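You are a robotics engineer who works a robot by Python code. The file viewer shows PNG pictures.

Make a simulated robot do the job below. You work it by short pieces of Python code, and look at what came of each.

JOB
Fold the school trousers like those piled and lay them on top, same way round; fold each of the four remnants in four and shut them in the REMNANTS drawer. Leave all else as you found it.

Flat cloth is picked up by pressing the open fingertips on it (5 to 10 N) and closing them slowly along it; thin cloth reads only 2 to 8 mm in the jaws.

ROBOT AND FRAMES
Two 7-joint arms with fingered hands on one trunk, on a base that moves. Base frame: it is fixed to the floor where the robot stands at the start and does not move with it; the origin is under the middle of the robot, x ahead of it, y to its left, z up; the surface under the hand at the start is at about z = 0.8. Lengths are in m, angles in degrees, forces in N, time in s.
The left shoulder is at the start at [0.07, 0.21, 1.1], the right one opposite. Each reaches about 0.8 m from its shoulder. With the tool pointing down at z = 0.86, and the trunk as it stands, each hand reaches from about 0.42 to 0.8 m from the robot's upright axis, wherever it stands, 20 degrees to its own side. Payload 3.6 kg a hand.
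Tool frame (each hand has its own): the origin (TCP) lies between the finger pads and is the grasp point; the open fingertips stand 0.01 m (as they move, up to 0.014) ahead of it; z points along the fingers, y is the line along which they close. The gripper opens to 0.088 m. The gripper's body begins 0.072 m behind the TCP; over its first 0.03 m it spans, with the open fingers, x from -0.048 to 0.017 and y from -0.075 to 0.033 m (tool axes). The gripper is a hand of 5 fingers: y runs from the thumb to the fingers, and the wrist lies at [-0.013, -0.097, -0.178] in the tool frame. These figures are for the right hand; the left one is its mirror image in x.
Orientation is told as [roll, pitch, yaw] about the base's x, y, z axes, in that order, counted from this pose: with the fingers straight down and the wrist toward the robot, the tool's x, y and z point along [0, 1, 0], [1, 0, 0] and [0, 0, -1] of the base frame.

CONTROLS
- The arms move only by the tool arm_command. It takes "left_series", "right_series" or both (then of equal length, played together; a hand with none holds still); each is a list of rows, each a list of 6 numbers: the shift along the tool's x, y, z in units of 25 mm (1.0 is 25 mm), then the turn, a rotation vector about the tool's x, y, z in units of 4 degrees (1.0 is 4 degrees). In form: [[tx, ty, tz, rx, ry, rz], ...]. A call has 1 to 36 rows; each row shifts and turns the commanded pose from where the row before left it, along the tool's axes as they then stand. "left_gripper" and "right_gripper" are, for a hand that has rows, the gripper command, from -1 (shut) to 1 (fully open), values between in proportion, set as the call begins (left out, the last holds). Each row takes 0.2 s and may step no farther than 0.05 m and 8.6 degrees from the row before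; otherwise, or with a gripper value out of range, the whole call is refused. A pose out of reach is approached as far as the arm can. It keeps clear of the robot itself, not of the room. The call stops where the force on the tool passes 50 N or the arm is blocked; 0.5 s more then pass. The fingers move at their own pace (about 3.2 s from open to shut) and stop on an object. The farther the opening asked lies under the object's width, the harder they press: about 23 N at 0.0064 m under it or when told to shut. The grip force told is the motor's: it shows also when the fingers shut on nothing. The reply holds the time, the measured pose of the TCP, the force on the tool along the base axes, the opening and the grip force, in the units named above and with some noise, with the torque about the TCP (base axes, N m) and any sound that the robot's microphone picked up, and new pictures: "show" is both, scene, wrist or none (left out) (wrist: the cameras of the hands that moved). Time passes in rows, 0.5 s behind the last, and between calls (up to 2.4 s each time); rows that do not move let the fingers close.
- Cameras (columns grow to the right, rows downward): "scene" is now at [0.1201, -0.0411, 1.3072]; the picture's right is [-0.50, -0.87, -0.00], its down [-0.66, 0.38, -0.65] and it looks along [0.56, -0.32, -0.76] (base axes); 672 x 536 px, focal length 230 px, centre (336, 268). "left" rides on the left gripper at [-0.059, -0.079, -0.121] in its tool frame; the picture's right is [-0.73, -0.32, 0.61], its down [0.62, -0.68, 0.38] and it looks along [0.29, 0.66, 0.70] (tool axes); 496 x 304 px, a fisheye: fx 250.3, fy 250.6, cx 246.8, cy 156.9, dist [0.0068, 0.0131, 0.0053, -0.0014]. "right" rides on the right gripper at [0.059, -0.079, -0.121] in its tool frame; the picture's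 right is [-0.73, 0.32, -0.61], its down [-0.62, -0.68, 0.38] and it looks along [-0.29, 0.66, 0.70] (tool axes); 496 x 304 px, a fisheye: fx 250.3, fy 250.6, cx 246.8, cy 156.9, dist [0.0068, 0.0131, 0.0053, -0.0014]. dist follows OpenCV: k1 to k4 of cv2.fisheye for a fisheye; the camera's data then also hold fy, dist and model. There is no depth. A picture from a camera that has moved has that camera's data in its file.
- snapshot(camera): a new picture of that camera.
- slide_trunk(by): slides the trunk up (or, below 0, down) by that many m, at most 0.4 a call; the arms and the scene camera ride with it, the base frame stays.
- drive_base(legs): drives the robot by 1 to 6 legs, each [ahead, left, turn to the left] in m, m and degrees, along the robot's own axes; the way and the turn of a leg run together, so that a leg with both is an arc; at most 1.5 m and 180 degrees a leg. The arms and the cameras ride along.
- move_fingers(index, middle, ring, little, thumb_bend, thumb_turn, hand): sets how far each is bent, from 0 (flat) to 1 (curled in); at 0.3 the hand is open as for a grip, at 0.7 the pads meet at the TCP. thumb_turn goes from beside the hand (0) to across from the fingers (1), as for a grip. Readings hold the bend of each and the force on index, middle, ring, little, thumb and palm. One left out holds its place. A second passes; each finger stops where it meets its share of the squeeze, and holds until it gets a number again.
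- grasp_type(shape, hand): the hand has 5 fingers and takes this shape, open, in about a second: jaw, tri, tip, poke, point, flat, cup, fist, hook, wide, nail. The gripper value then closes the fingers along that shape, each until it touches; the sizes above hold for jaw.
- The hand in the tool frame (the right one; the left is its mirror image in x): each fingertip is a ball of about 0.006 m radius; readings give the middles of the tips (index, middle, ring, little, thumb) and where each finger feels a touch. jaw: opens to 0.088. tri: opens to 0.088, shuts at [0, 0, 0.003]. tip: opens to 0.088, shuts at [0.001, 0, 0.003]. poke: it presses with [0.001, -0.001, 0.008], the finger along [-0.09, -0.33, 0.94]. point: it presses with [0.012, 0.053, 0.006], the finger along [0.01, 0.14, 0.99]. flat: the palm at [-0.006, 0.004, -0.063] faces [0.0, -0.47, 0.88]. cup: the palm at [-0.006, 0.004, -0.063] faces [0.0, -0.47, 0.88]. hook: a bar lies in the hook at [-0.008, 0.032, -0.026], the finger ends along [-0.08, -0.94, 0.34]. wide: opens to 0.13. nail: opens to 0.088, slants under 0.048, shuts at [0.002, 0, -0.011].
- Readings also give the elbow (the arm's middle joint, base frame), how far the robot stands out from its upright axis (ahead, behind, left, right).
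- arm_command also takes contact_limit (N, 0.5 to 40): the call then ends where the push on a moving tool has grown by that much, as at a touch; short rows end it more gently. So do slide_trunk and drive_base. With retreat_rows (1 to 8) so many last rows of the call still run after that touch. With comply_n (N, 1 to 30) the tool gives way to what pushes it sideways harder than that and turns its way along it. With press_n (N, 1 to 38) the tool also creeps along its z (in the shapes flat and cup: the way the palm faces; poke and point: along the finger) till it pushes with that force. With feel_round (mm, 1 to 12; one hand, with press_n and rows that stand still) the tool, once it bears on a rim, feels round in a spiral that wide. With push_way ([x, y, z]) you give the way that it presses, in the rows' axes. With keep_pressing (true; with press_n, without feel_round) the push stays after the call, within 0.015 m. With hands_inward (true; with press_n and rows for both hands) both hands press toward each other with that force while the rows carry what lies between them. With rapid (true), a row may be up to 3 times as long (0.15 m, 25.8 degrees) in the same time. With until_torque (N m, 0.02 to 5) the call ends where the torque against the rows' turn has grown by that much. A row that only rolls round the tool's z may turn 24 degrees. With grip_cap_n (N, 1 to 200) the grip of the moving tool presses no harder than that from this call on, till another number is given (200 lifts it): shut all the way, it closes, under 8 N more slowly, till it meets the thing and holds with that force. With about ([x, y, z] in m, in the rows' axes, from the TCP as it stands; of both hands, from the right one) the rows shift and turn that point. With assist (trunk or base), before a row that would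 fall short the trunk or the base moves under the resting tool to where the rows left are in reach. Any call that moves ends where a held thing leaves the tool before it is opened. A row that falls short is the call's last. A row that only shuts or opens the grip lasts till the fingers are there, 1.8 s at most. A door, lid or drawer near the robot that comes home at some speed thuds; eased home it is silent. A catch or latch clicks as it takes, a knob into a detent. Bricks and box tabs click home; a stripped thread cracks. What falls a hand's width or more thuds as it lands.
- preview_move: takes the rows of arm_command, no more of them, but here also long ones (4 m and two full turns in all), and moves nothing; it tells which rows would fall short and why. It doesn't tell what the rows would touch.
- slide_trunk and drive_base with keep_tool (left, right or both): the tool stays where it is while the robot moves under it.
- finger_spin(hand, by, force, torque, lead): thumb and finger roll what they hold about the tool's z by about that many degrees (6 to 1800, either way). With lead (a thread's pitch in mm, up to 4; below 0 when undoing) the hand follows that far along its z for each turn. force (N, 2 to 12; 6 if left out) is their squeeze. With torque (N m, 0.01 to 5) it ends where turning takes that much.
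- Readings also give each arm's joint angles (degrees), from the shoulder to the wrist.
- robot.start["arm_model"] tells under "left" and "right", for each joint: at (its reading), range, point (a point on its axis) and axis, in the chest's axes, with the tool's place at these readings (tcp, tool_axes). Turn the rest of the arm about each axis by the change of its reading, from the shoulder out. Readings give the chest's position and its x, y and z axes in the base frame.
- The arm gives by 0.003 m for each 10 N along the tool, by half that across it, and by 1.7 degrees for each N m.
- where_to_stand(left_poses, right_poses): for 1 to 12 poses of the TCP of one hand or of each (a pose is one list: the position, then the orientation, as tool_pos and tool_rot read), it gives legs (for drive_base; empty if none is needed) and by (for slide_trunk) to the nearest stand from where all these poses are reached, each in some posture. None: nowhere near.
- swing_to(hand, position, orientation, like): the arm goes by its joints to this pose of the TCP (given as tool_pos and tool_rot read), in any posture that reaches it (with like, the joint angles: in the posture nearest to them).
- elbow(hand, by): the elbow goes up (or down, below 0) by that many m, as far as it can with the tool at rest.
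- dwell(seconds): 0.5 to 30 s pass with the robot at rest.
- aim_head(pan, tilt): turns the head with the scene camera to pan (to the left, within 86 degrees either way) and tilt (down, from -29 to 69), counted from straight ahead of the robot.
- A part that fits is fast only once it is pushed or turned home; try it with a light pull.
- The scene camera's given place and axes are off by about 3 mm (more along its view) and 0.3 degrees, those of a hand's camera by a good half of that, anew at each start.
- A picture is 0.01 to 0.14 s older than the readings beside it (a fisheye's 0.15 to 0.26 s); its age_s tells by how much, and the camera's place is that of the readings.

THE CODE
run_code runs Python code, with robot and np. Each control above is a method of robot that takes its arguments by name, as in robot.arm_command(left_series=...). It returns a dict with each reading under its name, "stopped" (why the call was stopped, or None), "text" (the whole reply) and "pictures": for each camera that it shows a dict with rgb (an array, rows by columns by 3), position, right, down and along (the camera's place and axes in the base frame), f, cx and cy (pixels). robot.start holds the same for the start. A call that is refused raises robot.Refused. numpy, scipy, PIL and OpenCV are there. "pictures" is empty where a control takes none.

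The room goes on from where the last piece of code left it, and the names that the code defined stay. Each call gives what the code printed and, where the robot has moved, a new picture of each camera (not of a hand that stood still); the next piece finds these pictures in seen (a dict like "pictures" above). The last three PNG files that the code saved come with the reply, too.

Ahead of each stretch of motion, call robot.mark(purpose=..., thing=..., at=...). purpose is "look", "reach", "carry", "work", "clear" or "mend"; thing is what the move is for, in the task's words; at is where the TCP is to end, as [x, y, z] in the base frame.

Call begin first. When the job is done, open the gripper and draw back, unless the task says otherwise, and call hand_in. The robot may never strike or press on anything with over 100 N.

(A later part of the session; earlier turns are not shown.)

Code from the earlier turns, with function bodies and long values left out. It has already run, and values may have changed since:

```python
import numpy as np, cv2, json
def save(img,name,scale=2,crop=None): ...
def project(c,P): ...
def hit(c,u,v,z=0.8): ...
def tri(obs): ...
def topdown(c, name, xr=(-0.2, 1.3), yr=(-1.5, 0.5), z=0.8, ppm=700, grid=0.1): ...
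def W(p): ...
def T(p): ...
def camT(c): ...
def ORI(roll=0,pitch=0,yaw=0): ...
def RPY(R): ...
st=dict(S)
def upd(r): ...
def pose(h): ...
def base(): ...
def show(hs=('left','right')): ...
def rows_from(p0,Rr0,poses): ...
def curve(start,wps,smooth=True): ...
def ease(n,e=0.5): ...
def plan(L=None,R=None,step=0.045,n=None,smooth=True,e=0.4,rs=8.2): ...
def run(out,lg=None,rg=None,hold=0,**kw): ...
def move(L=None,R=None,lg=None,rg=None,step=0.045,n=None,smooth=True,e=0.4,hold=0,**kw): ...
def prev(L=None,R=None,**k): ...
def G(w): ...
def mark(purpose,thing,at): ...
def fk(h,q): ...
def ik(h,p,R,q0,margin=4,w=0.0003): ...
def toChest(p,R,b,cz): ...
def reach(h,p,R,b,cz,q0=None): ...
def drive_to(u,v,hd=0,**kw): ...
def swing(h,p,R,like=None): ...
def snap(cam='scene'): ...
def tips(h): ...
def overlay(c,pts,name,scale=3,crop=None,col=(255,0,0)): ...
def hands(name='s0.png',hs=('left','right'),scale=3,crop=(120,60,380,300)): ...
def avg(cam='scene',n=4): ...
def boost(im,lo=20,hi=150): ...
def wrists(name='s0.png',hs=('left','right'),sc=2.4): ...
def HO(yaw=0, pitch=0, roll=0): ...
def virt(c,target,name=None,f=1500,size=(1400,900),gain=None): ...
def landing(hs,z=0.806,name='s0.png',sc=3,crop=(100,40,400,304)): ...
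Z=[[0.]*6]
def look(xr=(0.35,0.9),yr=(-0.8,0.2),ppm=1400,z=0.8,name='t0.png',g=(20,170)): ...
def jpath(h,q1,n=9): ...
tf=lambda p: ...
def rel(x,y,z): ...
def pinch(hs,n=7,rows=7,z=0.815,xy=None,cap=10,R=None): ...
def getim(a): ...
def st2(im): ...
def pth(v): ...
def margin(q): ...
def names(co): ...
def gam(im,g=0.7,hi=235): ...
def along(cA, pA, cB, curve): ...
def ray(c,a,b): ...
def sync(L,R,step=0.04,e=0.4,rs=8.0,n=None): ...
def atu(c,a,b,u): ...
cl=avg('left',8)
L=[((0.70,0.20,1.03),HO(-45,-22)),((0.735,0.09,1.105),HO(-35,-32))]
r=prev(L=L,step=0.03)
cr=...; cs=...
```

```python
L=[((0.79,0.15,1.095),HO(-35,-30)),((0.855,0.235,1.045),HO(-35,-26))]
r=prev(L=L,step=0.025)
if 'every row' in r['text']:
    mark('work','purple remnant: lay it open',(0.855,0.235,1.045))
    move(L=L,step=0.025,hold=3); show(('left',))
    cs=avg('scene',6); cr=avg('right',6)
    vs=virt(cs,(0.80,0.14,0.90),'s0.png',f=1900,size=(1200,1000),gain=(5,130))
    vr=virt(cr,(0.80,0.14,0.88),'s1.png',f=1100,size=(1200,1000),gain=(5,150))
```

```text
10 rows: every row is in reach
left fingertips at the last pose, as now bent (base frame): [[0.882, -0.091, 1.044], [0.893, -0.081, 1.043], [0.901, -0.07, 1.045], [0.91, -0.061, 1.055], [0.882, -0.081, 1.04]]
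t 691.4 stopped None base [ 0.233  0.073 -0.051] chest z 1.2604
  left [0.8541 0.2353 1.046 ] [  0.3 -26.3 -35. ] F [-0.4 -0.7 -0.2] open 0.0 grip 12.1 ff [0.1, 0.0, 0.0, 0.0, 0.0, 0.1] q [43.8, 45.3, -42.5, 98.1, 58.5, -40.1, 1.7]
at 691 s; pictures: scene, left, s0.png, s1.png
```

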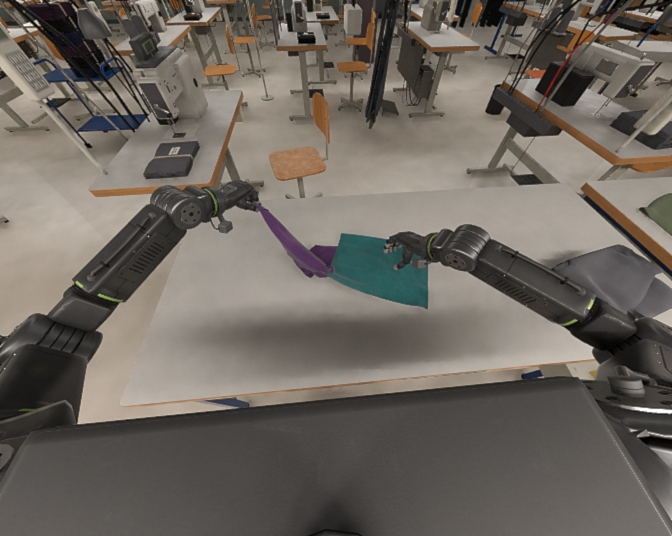

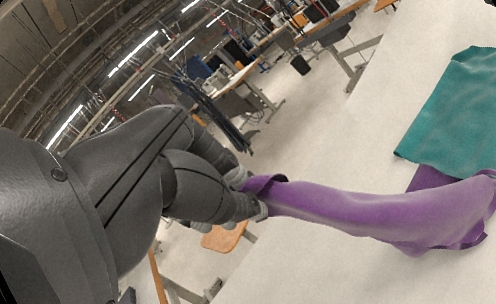

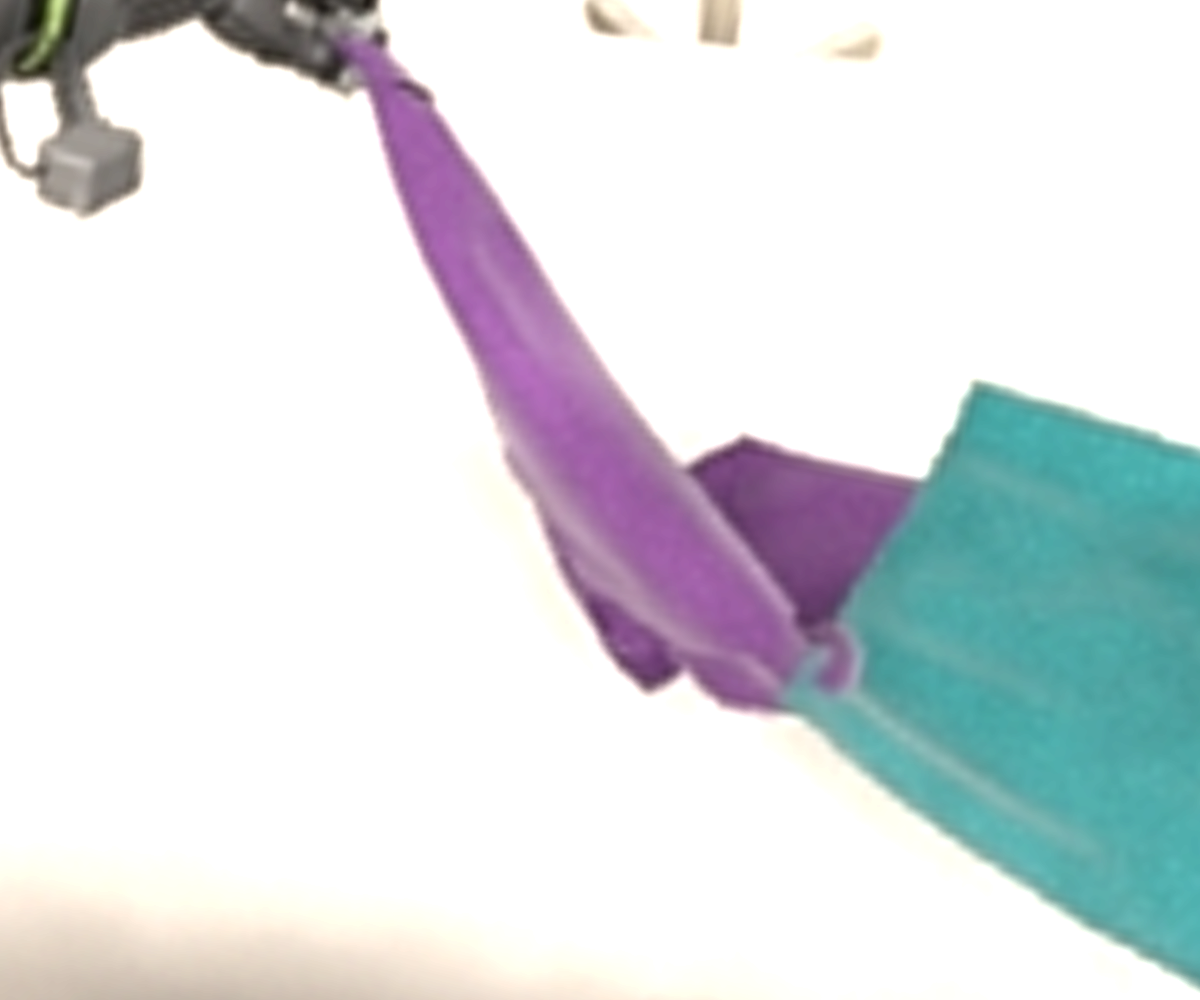

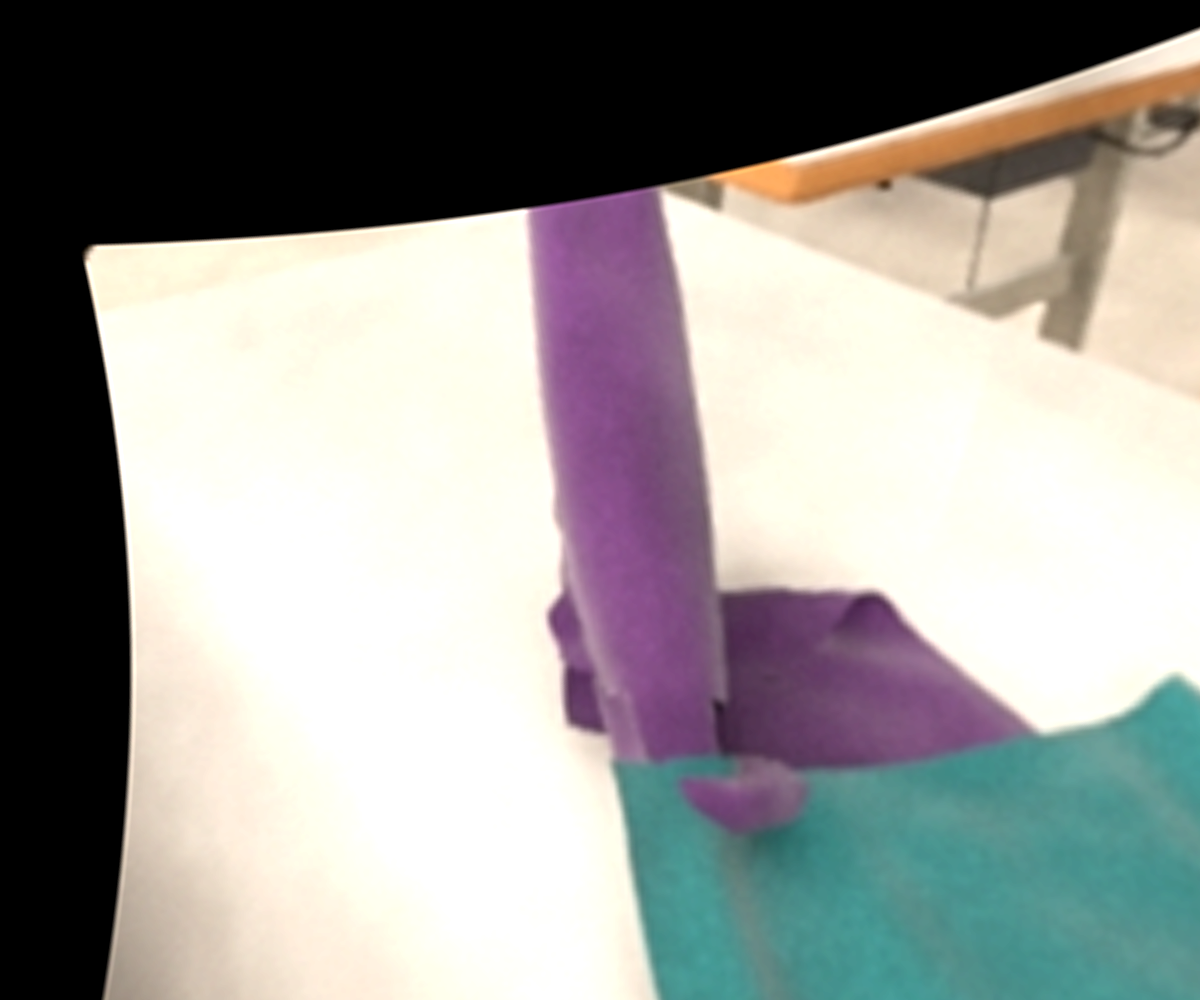

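```python
cs=avg('scene',12); cl=avg('left',8)
vs=virt(cs,(0.81,0.14,0.92),'s0.png',f=3000,size=(1200,1200),gain=(15,100))
vl=virt(cl,(0.82,0.15,0.93),'s1.png',f=800,size=(1300,1100),gain=(25,220))
topdown(dict(cs,rgb=boost(cs['rgb'],5,150)),'t0.png',xr=(0.55,1.05),yr=(-0.35,0.35),z=0.803,ppm=1500)
```

```text
at 691 s; pictures: s0.png, s1.png, t0.png
```

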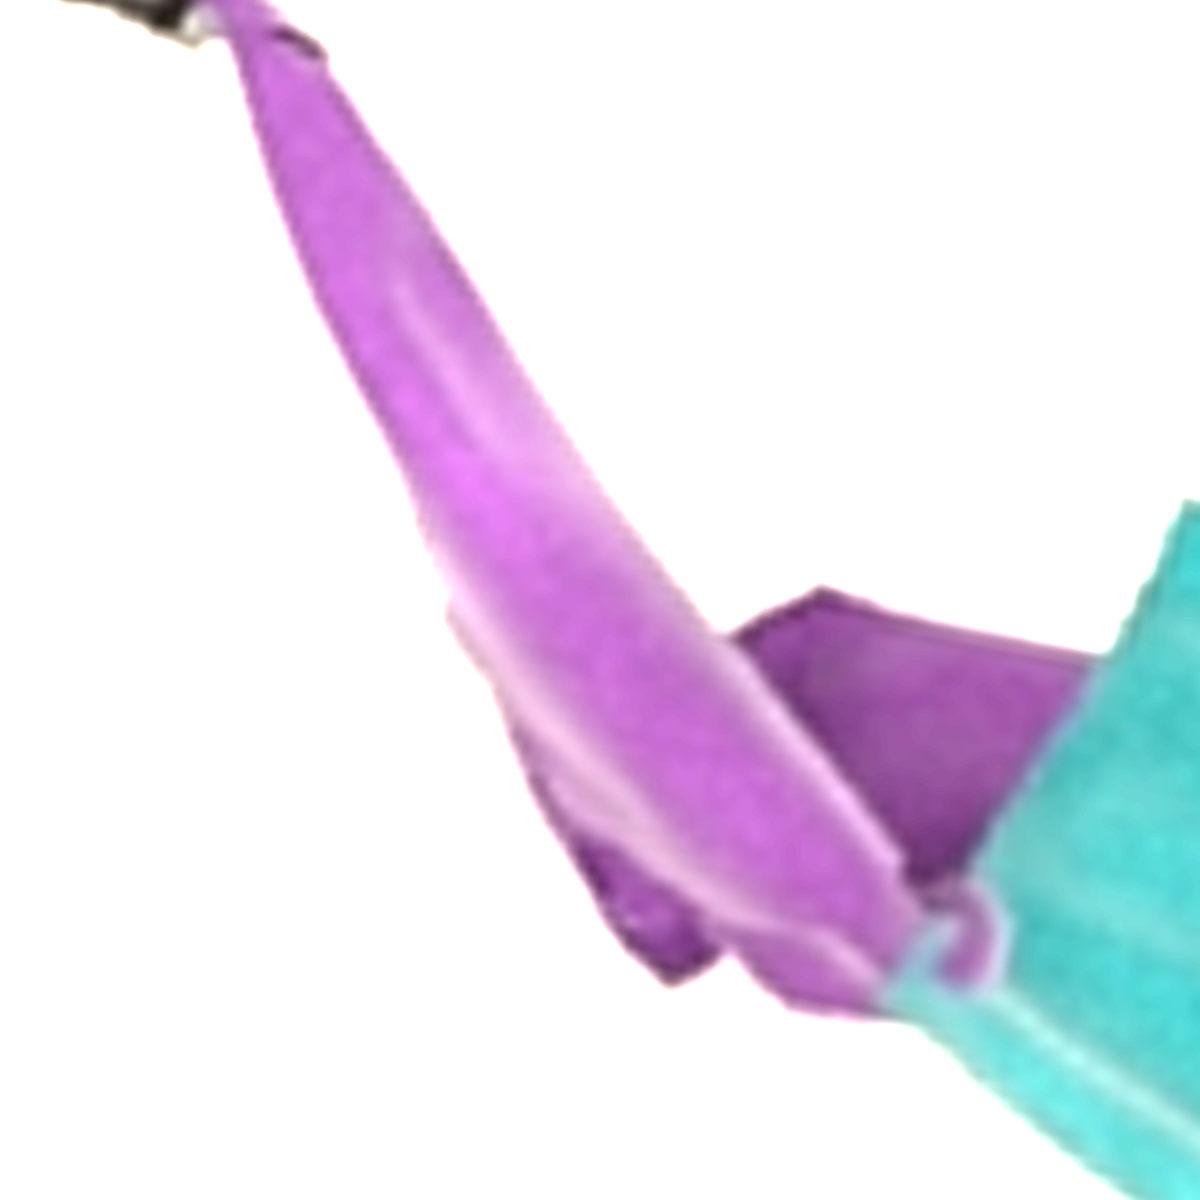

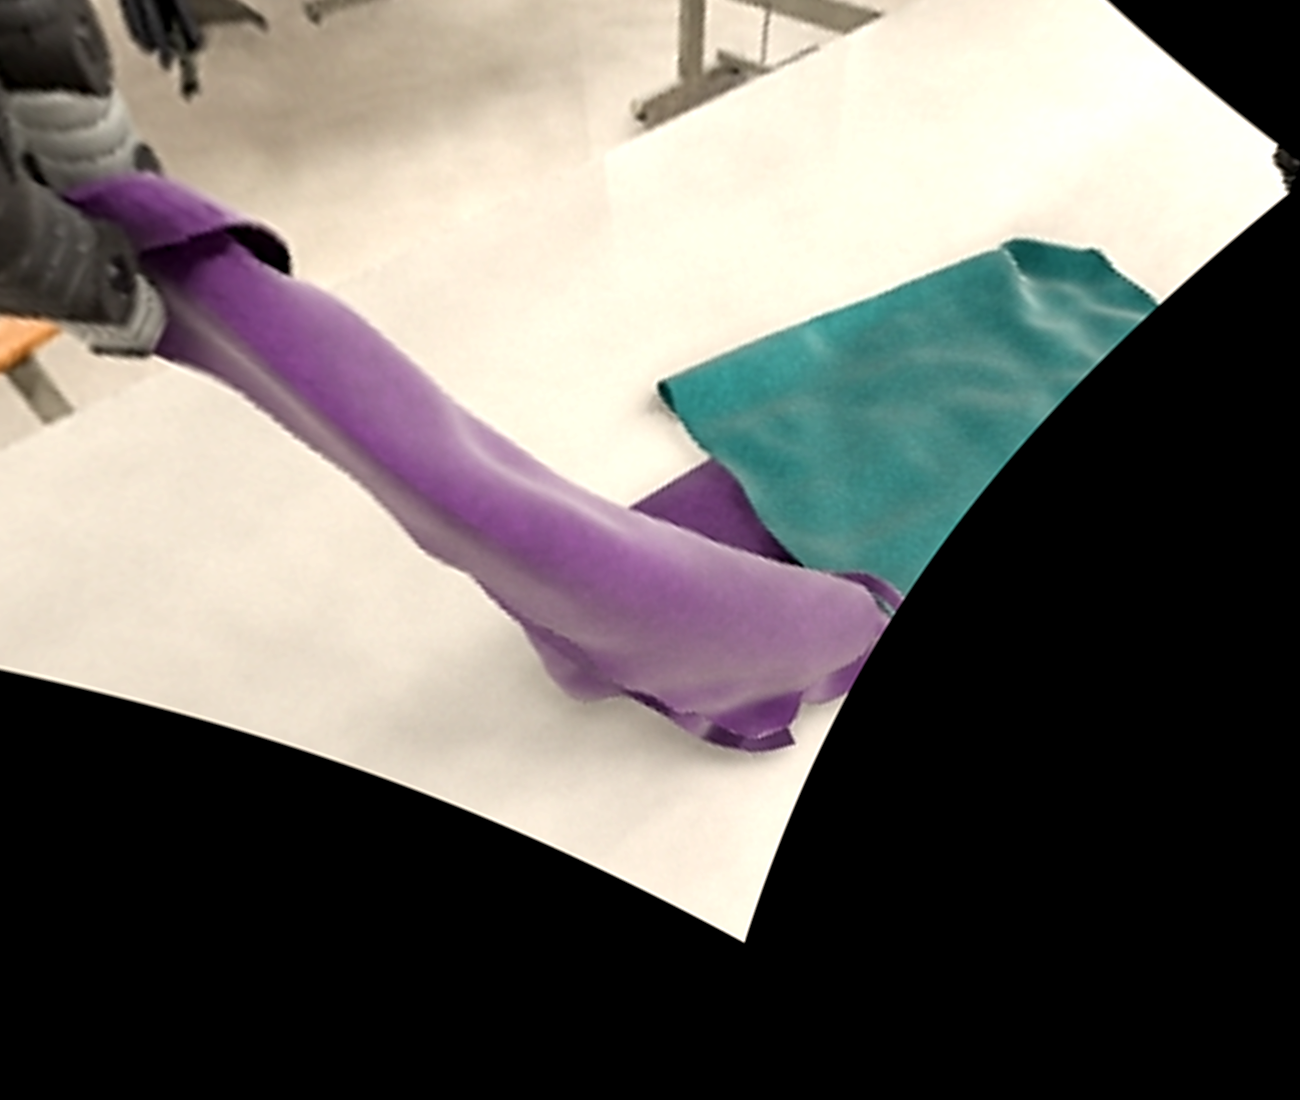

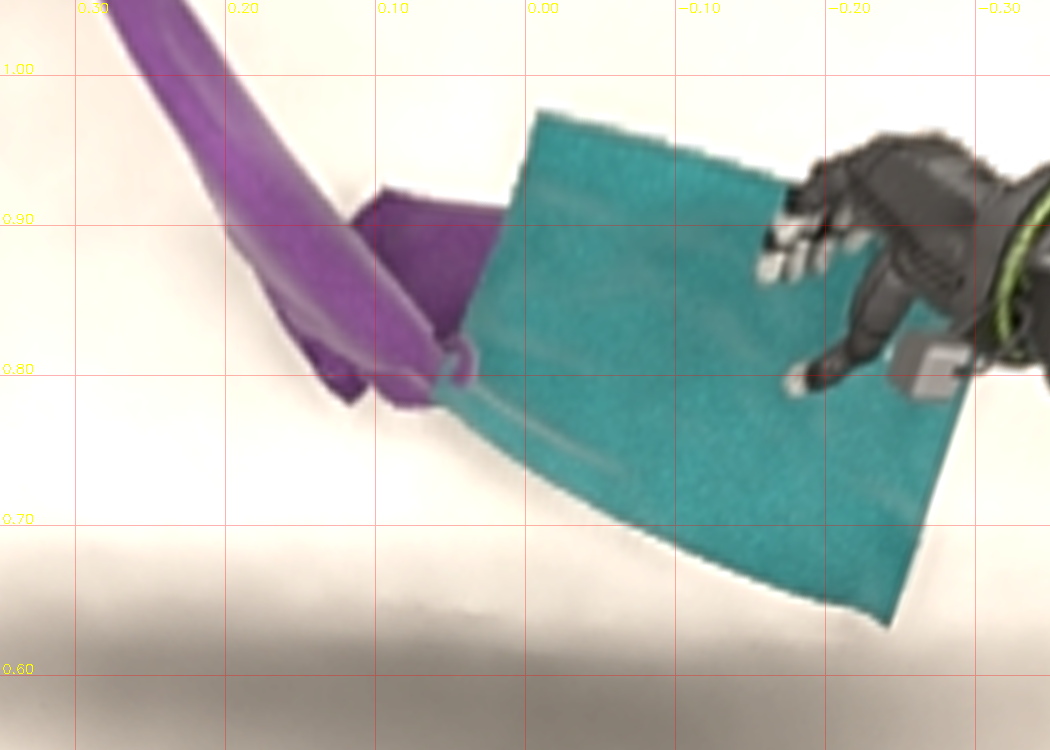

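```python
for p,Rr in [((0.66,0.17,1.08),HO(-60,-18)),((0.67,0.17,1.08),HO(-50,-25)),((0.65,0.16,1.07),HO(-70,-15)),((0.78,0.30,0.83),HO(-50,-5)),((0.62,0.15,0.812),HO(-25,-2))]:
    print(p,reach('left',np.array(p),Rr,base(),1.26,st['left_joint angles']))
L=[((0.78,0.19,1.085),HO(-45,-24)),((0.665,0.165,1.085),HO(-58,-20))]
r=prev(L=L,step=0.025)
```

```text
(0.66, 0.17, 1.08) (array([ 42.,  58., -44., 131.,  73., -52.,   1.]), np.float64(0.0), array([0.2 , 0.46, 1.14]))
(0.67, 0.17, 1.08) (array([ 34.,  59., -40., 135.,  56., -46.,  15.]), np.float64(0.0), array([0.18, 0.46, 1.13]))
(0.65, 0.16, 1.07) (array([ 44.,  55., -45., 128.,  82., -57., -11.]), np.float64(0.0), array([0.22, 0.45, 1.13]))
(0.78, 0.3, 0.83) (array([ 32.,  43., -46.,  77.,  79., -45., -41.]), np.float64(0.0), array([0.21, 0.4 , 1.07]))
(0.62, 0.15, 0.812) (array([  9.,  35., -53., 116.,   5., -60.,  38.]), np.float64(0.0), array([0.13, 0.37, 1.  ]))
10 rows: every row is in reach
left fingertips at the last pose, as now bent (base frame): [[0.678, -0.088, 1.083], [0.692, -0.083, 1.082], [0.703, -0.077, 1.085], [0.716, -0.073, 1.095], [0.682, -0.079, 1.08]]
at 691 s; pictures: scene
```

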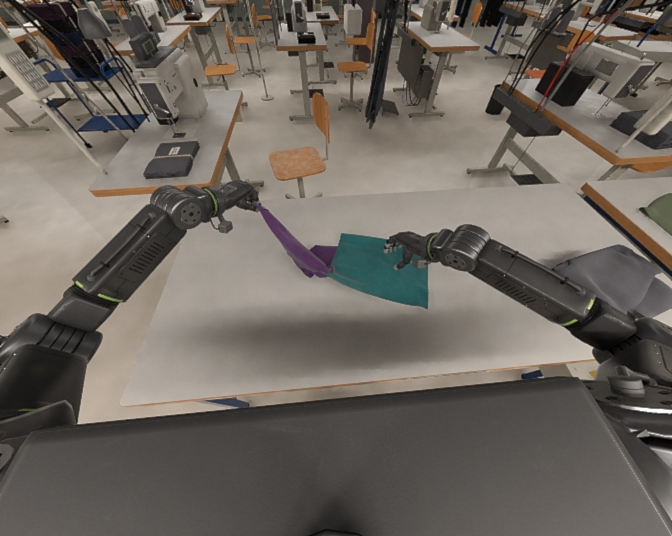

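```python
L=[((0.78,0.18,1.085),HO(-45,-24)),((0.655,0.15,1.085),HO(-62,-20))]
r=prev(L=L,step=0.028)
if 'every row' in r['text']:
    mark('work','purple remnant: let corner C drop clear',(0.655,0.15,1.085))
    move(L=L,step=0.028,hold=3); show(('left',))
    cs=avg('scene',6); cr=avg('right',6)
    vs=virt(cs,(0.72,0.10,0.90),'s0.png',f=1900,size=(1200,1000),gain=(5,120))
    vr=virt(cr,(0.72,0.10,0.88),'s1.png',f=1000,size=(1200,1000),gain=(5,150))
```

```text
10 rows: every row is in reach
left fingertips at the last pose, as now bent (base frame): [[0.663, -0.098, 1.083], [0.677, -0.094, 1.082], [0.689, -0.089, 1.085], [0.702, -0.086, 1.095], [0.668, -0.089, 1.08]]
t 694.1 stopped None base [0.233 0.073 0.049] chest z 1.2601
  left [0.6551 0.1507 1.0855] [ -0.2 -19.6 -62.1] F [ 0.1  0.9 -0.2] open 0.0 grip 11.8 ff [0.0, 0.1, 0.0, 0.0, 0.1, 0.0] q [43.1, 56.3, -44.8, 132.3, 72.5, -51.6, 1.8]
at 695 s; pictures: scene, left, s0.png, s1.png
```

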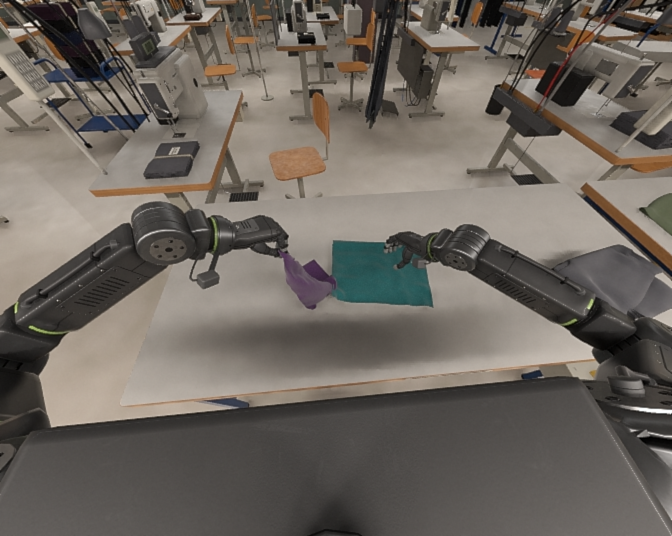

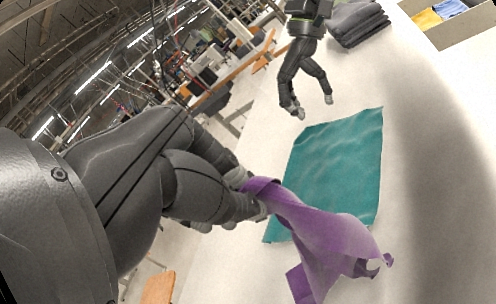

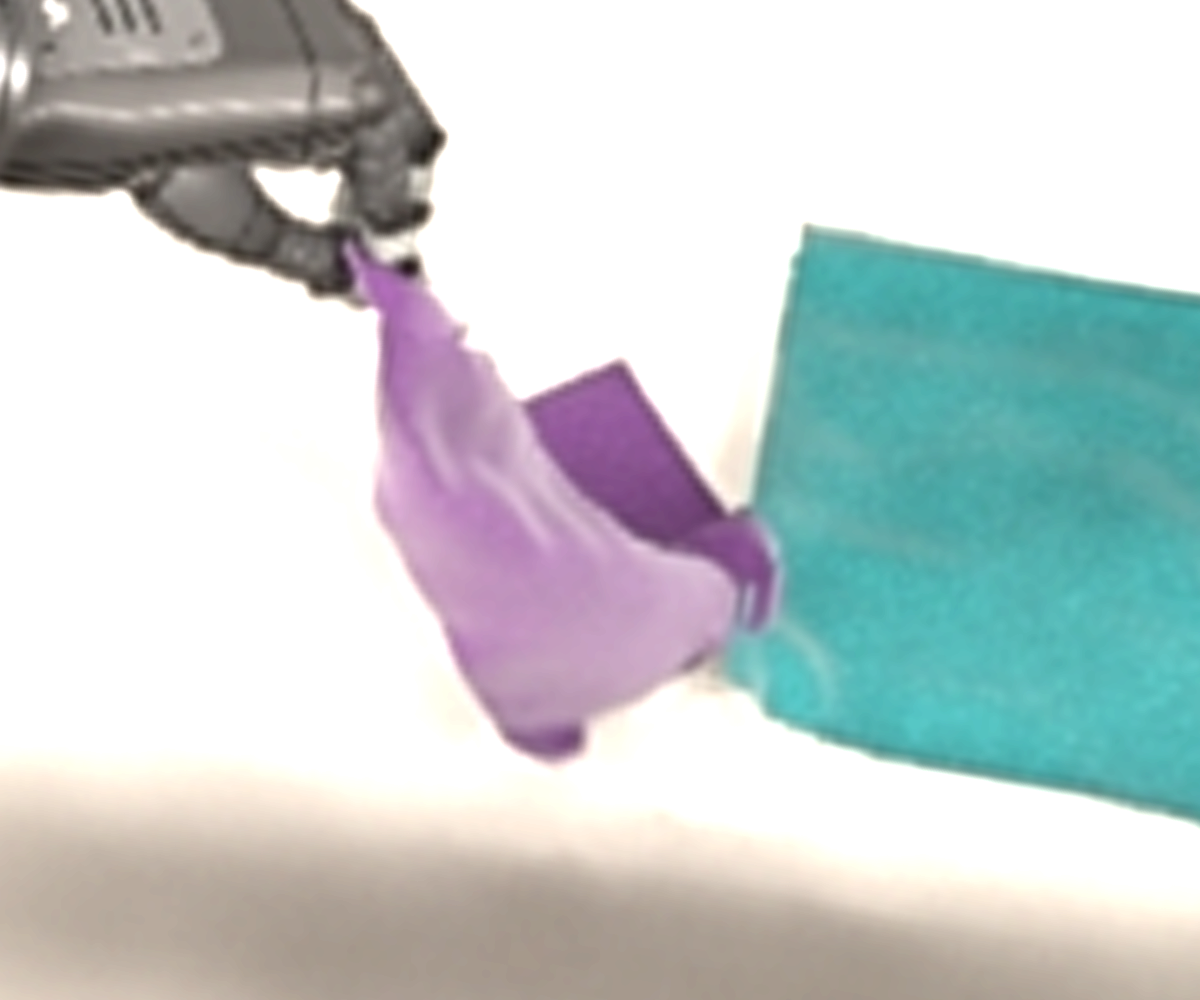

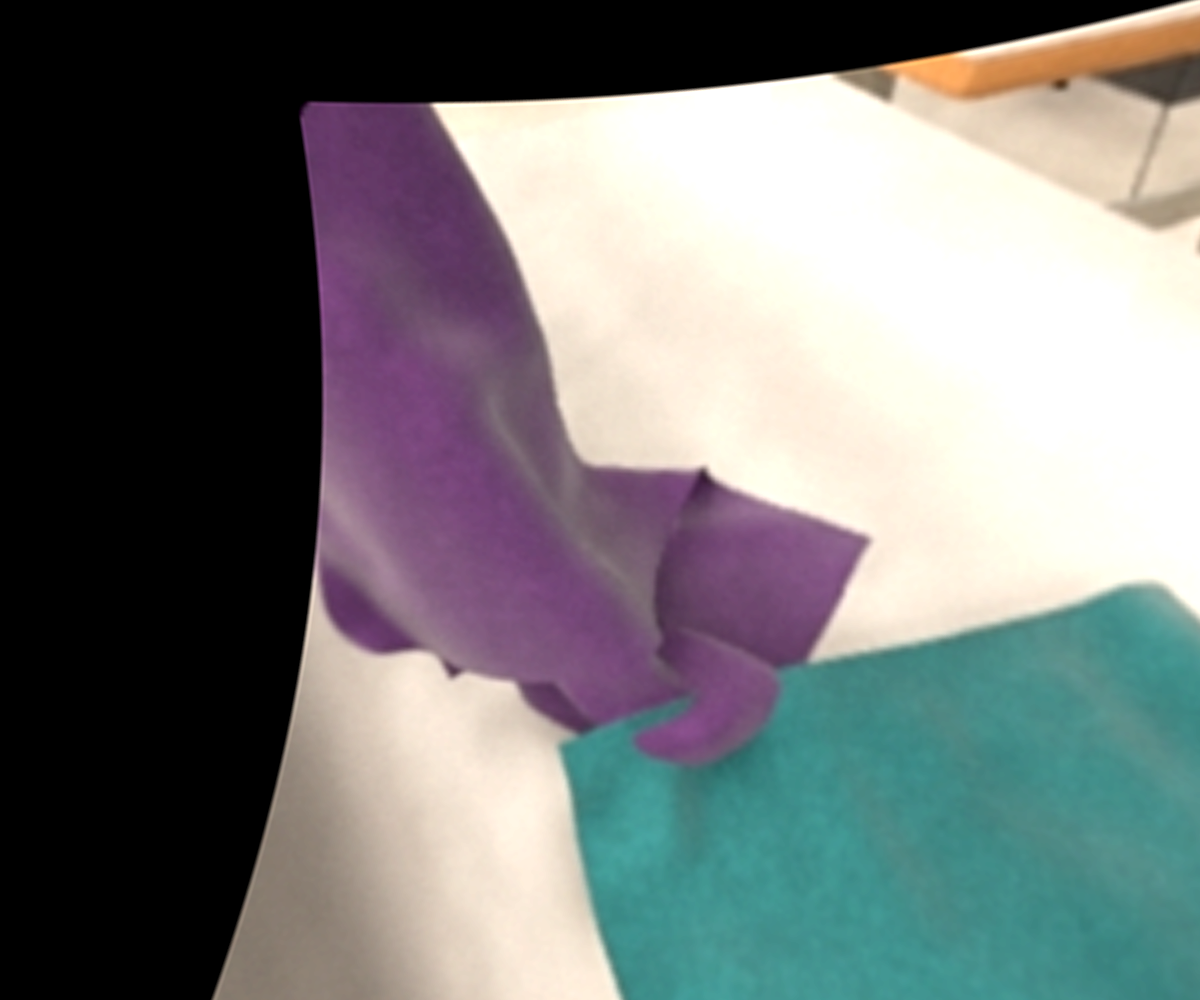

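```python
cs=avg('scene',12); cl=avg('left',8); cr=avg('right',8)
vs=virt(cs,(0.70,0.10,0.85),'s0.png',f=3600,size=(1200,1000),gain=(15,110))
vl=virt(cl,(0.69,0.11,0.86),'s1.png',f=1700,size=(1200,1000),gain=(25,230))
vr=virt(cr,(0.69,0.10,0.85),'s2.png',f=2000,size=(1200,1000),gain=(10,110))
```

```text
at 695 s; pictures: s0.png, s1.png, s2.png
```

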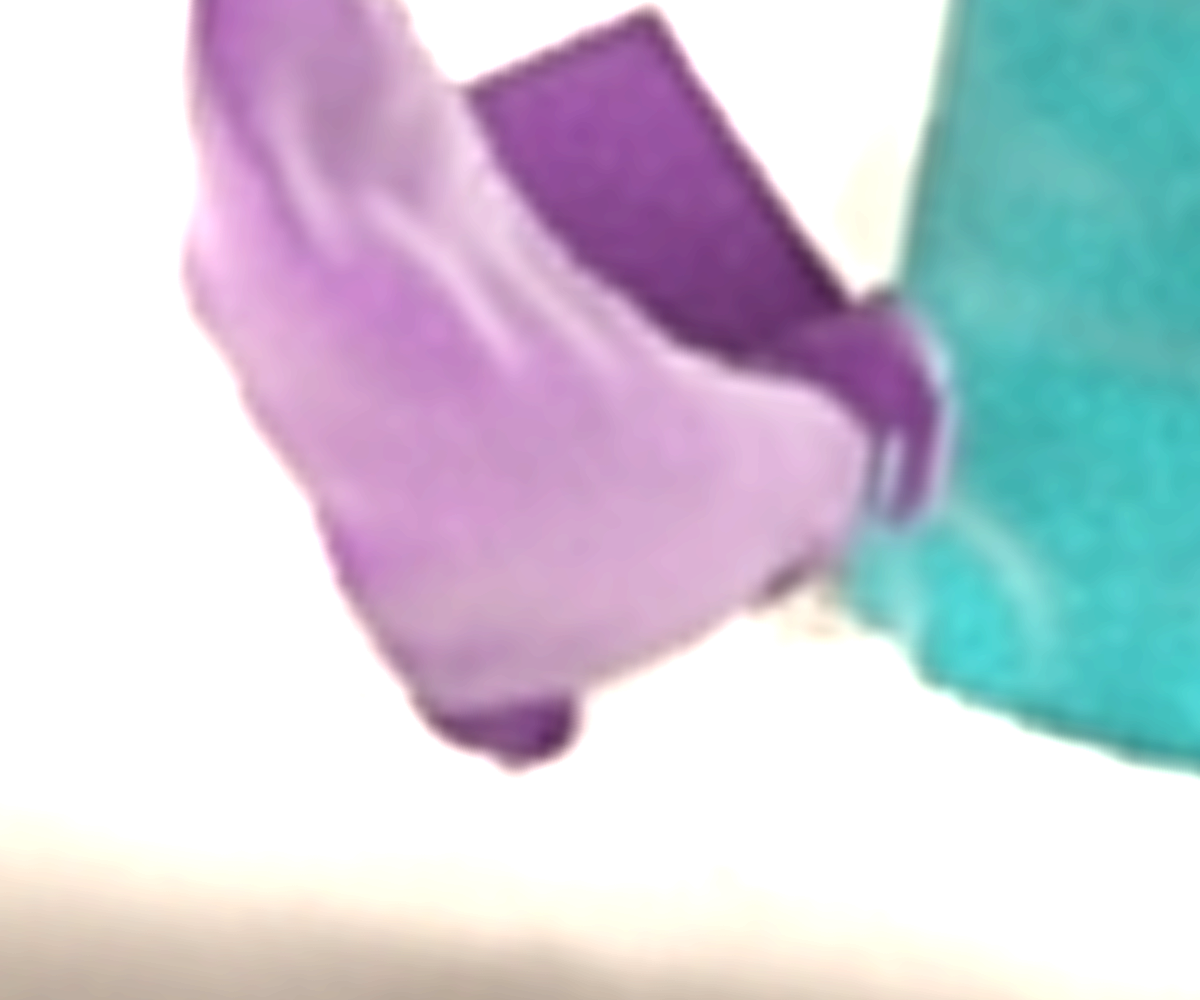

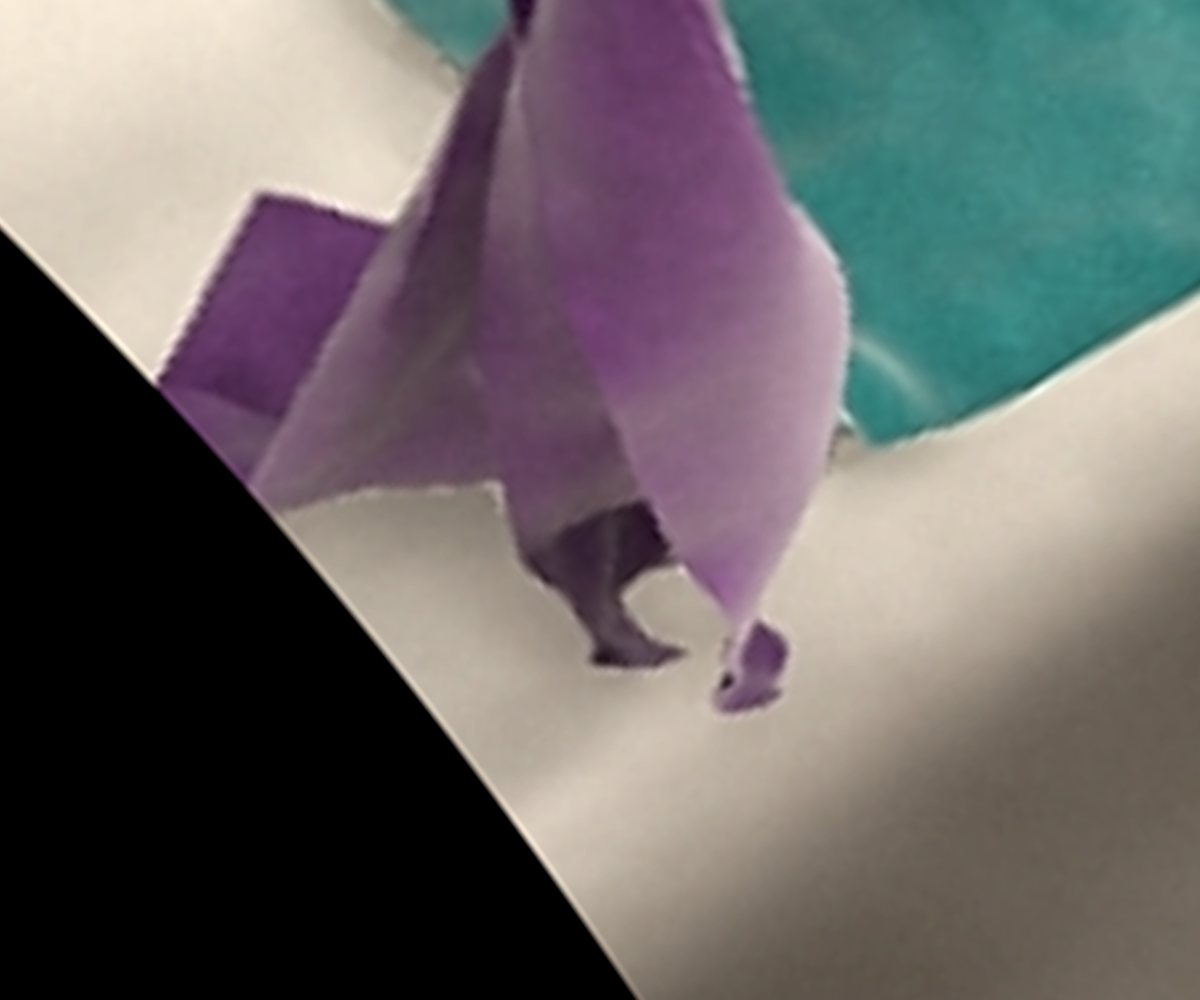

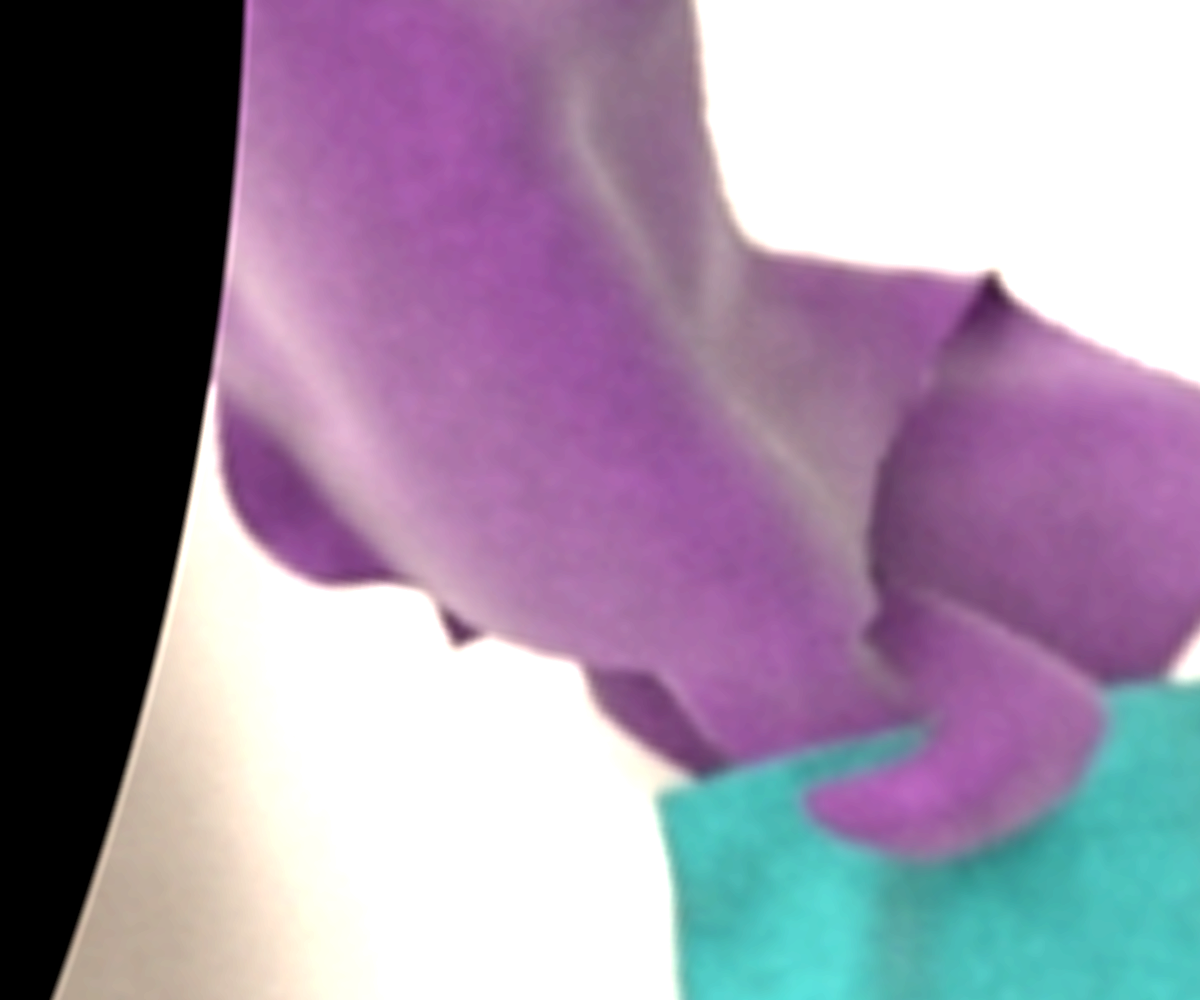

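```python
RR=HO(15,0,82)
R=[((0.695,-0.04,1.0),HO(15,-3,55)),((0.68,0.045,1.025),RR)]
r=prev(R=R+[((0.668,0.135,1.025),RR)])
if 'every row' in r['text']:
    mark('reach','purple remnant: hold it up',(0.668,0.135,1.025))
    move(R=R,rg=G(0.06)); show(('right',))
    cs=avg('scene',6); cr=avg('right',6); cl=avg('left',6)
    vs=virt(cs,(0.67,0.12,1.03),'s0.png',f=2200,size=(1100,900),gain=(5,130))
    vr=virt(cr,(0.67,0.125,1.03),'s1.png',f=1000,size=(1100,900),gain=(5,150))
```

```text
13 rows: every row is in reach
right fingertips at the last pose, as now bent (base frame): [[0.699, -0.109, 1.031], [0.698, -0.111, 1.017], [0.698, -0.115, 1.003], [0.699, -0.128, 0.992], [0.646, -0.106, 1.026]]
t 698.3 stopped None base [0.233 0.073 0.049] chest z 1.2601
  right [0.6796 0.0453 1.0252] [81.7  0.1 15.2] F [-1.5  0.6  0.2] open 0.0583 grip 0.1 ff [0.0, 0.1, 0.0, 0.0, 0.1, 0.1] q [15.2, 38.7, -33.9, 108.2, 107.1, -33.1, 18.7]
at 698 s; pictures: scene, right, s0.png, s1.png
```

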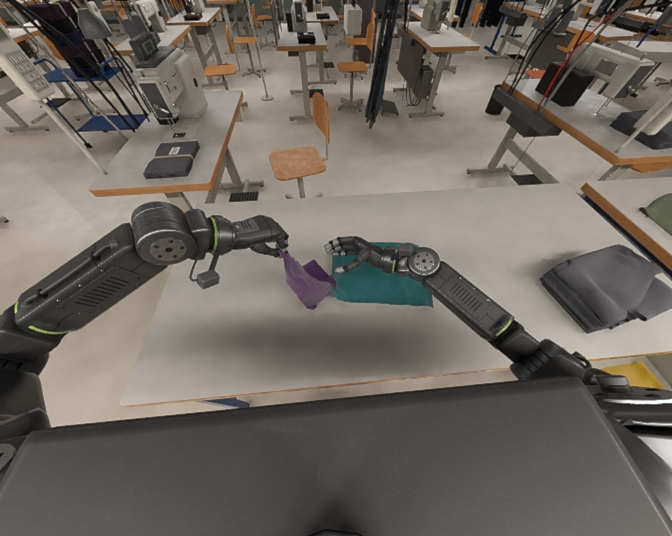

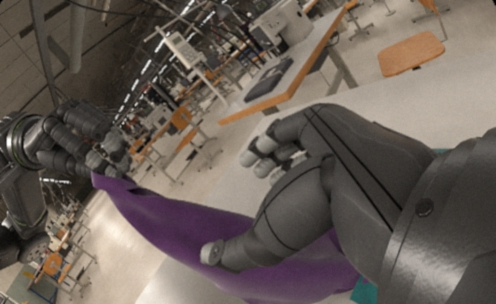

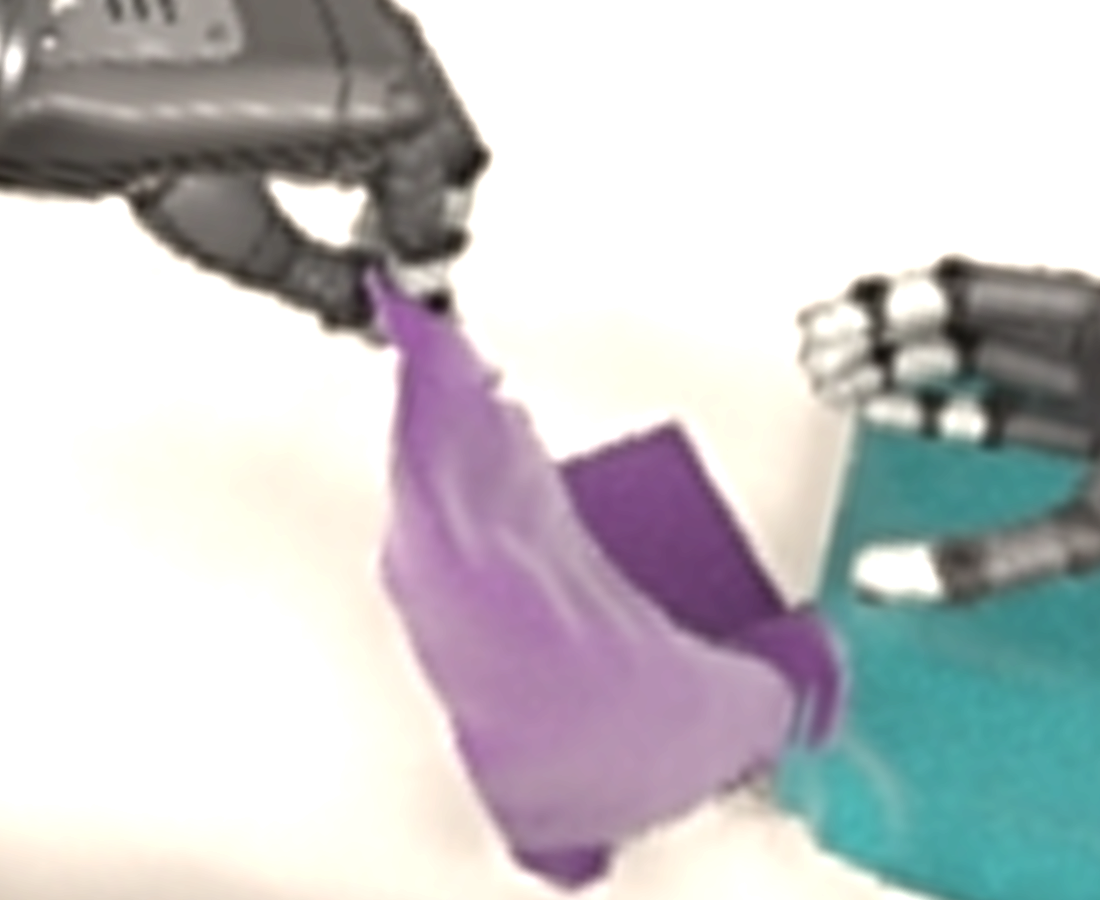

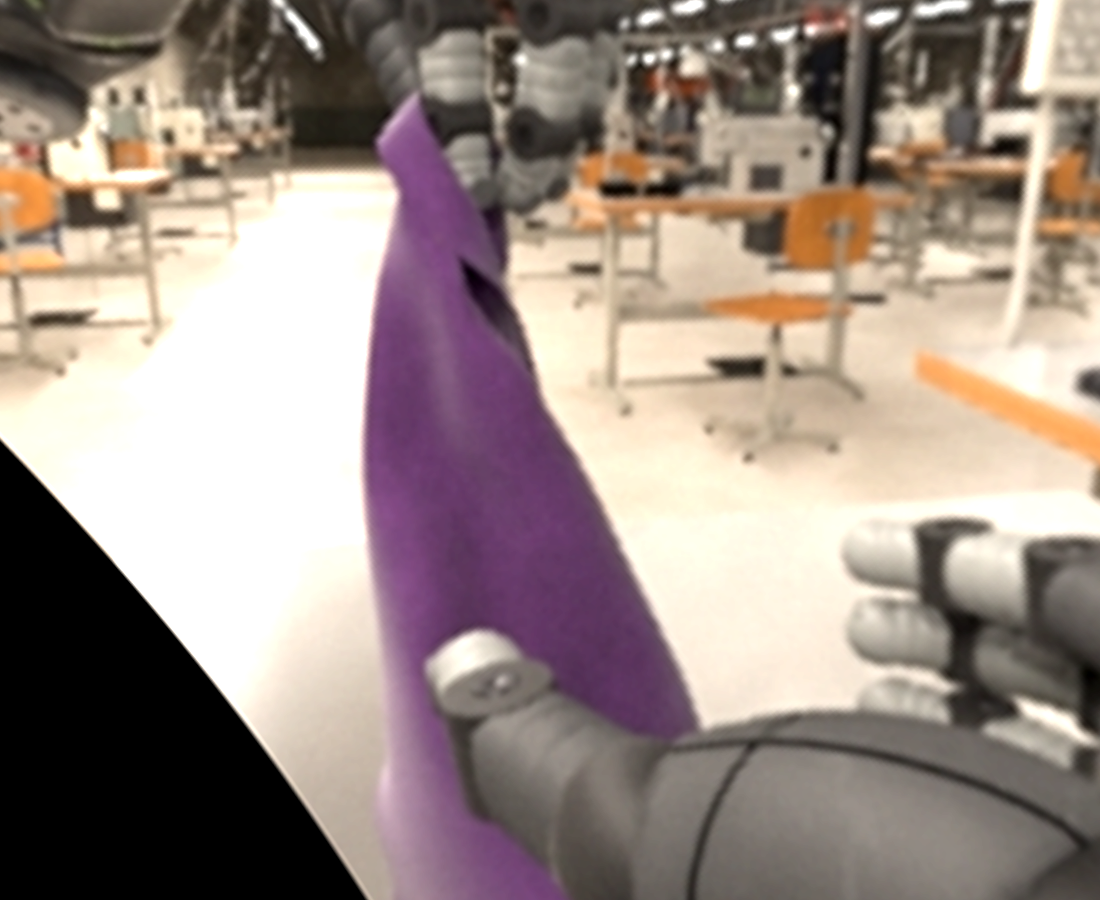

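```python
RR=HO(12,0,82)
R=[((0.662,0.085,1.03),RR),((0.653,0.141,1.035),RR)]
r=prev(R=R,step=0.025)
if 'every row' in r['text']:
    move(R=R,step=0.025)
    upd(robot.arm_command(right_series=Z*8,right_gripper=-1,grip_cap_n=10))
    show(); print(st['right_fingertips'])
    cs=avg('scene',6); cl=avg('left',6)
    vs=virt(cs,(0.67,0.12,0.97),'s0.png',f=2000,size=(1100,900),gain=(5,130))
    vl=virt(cl,(0.67,0.125,0.95),'s1.png',f=700,size=(1100,900),gain=(5,220))
```

```text
5 rows: every row is in reach
right fingertips at the last pose, as now bent (base frame): [[0.696, -0.102, 1.041], [0.697, -0.104, 1.027], [0.696, -0.108, 1.014], [0.694, -0.121, 1.003], [0.625, -0.092, 1.036]]
t 704.4 stopped None base [ 0.233  0.073 -0.051] chest z 1.2605
  left [0.6551 0.1515 1.0856] [ -0.2 -19.7 -62.1] F [ 0.3  0.8 -0.5] open 0.0 grip 12.1 ff [0.0, 0.1, 0.0, 0.1, 0.1, 0.0] q [43.0, 56.3, -44.9, 132.2, 72.6, -51.6, 1.6]
  right [0.6535 0.142  1.0363] [82.4  0.  11.9] F [-0.3  0.8 -0.2] open 0.0 grip 10.0 ff [0.1, 0.0, 0.0, 0.0, 0.0, 0.0] q [18.2, 30.2, -46.1, 114.7, 67.4, -22.5, 53.5]
[[0.005, 0.0042, 0.0044], [-0.0094, 0.003, 0.0041], [-0.0232, -0.0017, 0.0011], [-0.036, 0.0013, -0.0102], [-0.0001, -0.0082, 0.0034]]
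at 704 s; pictures: scene, right, s0.png, s1.png
```

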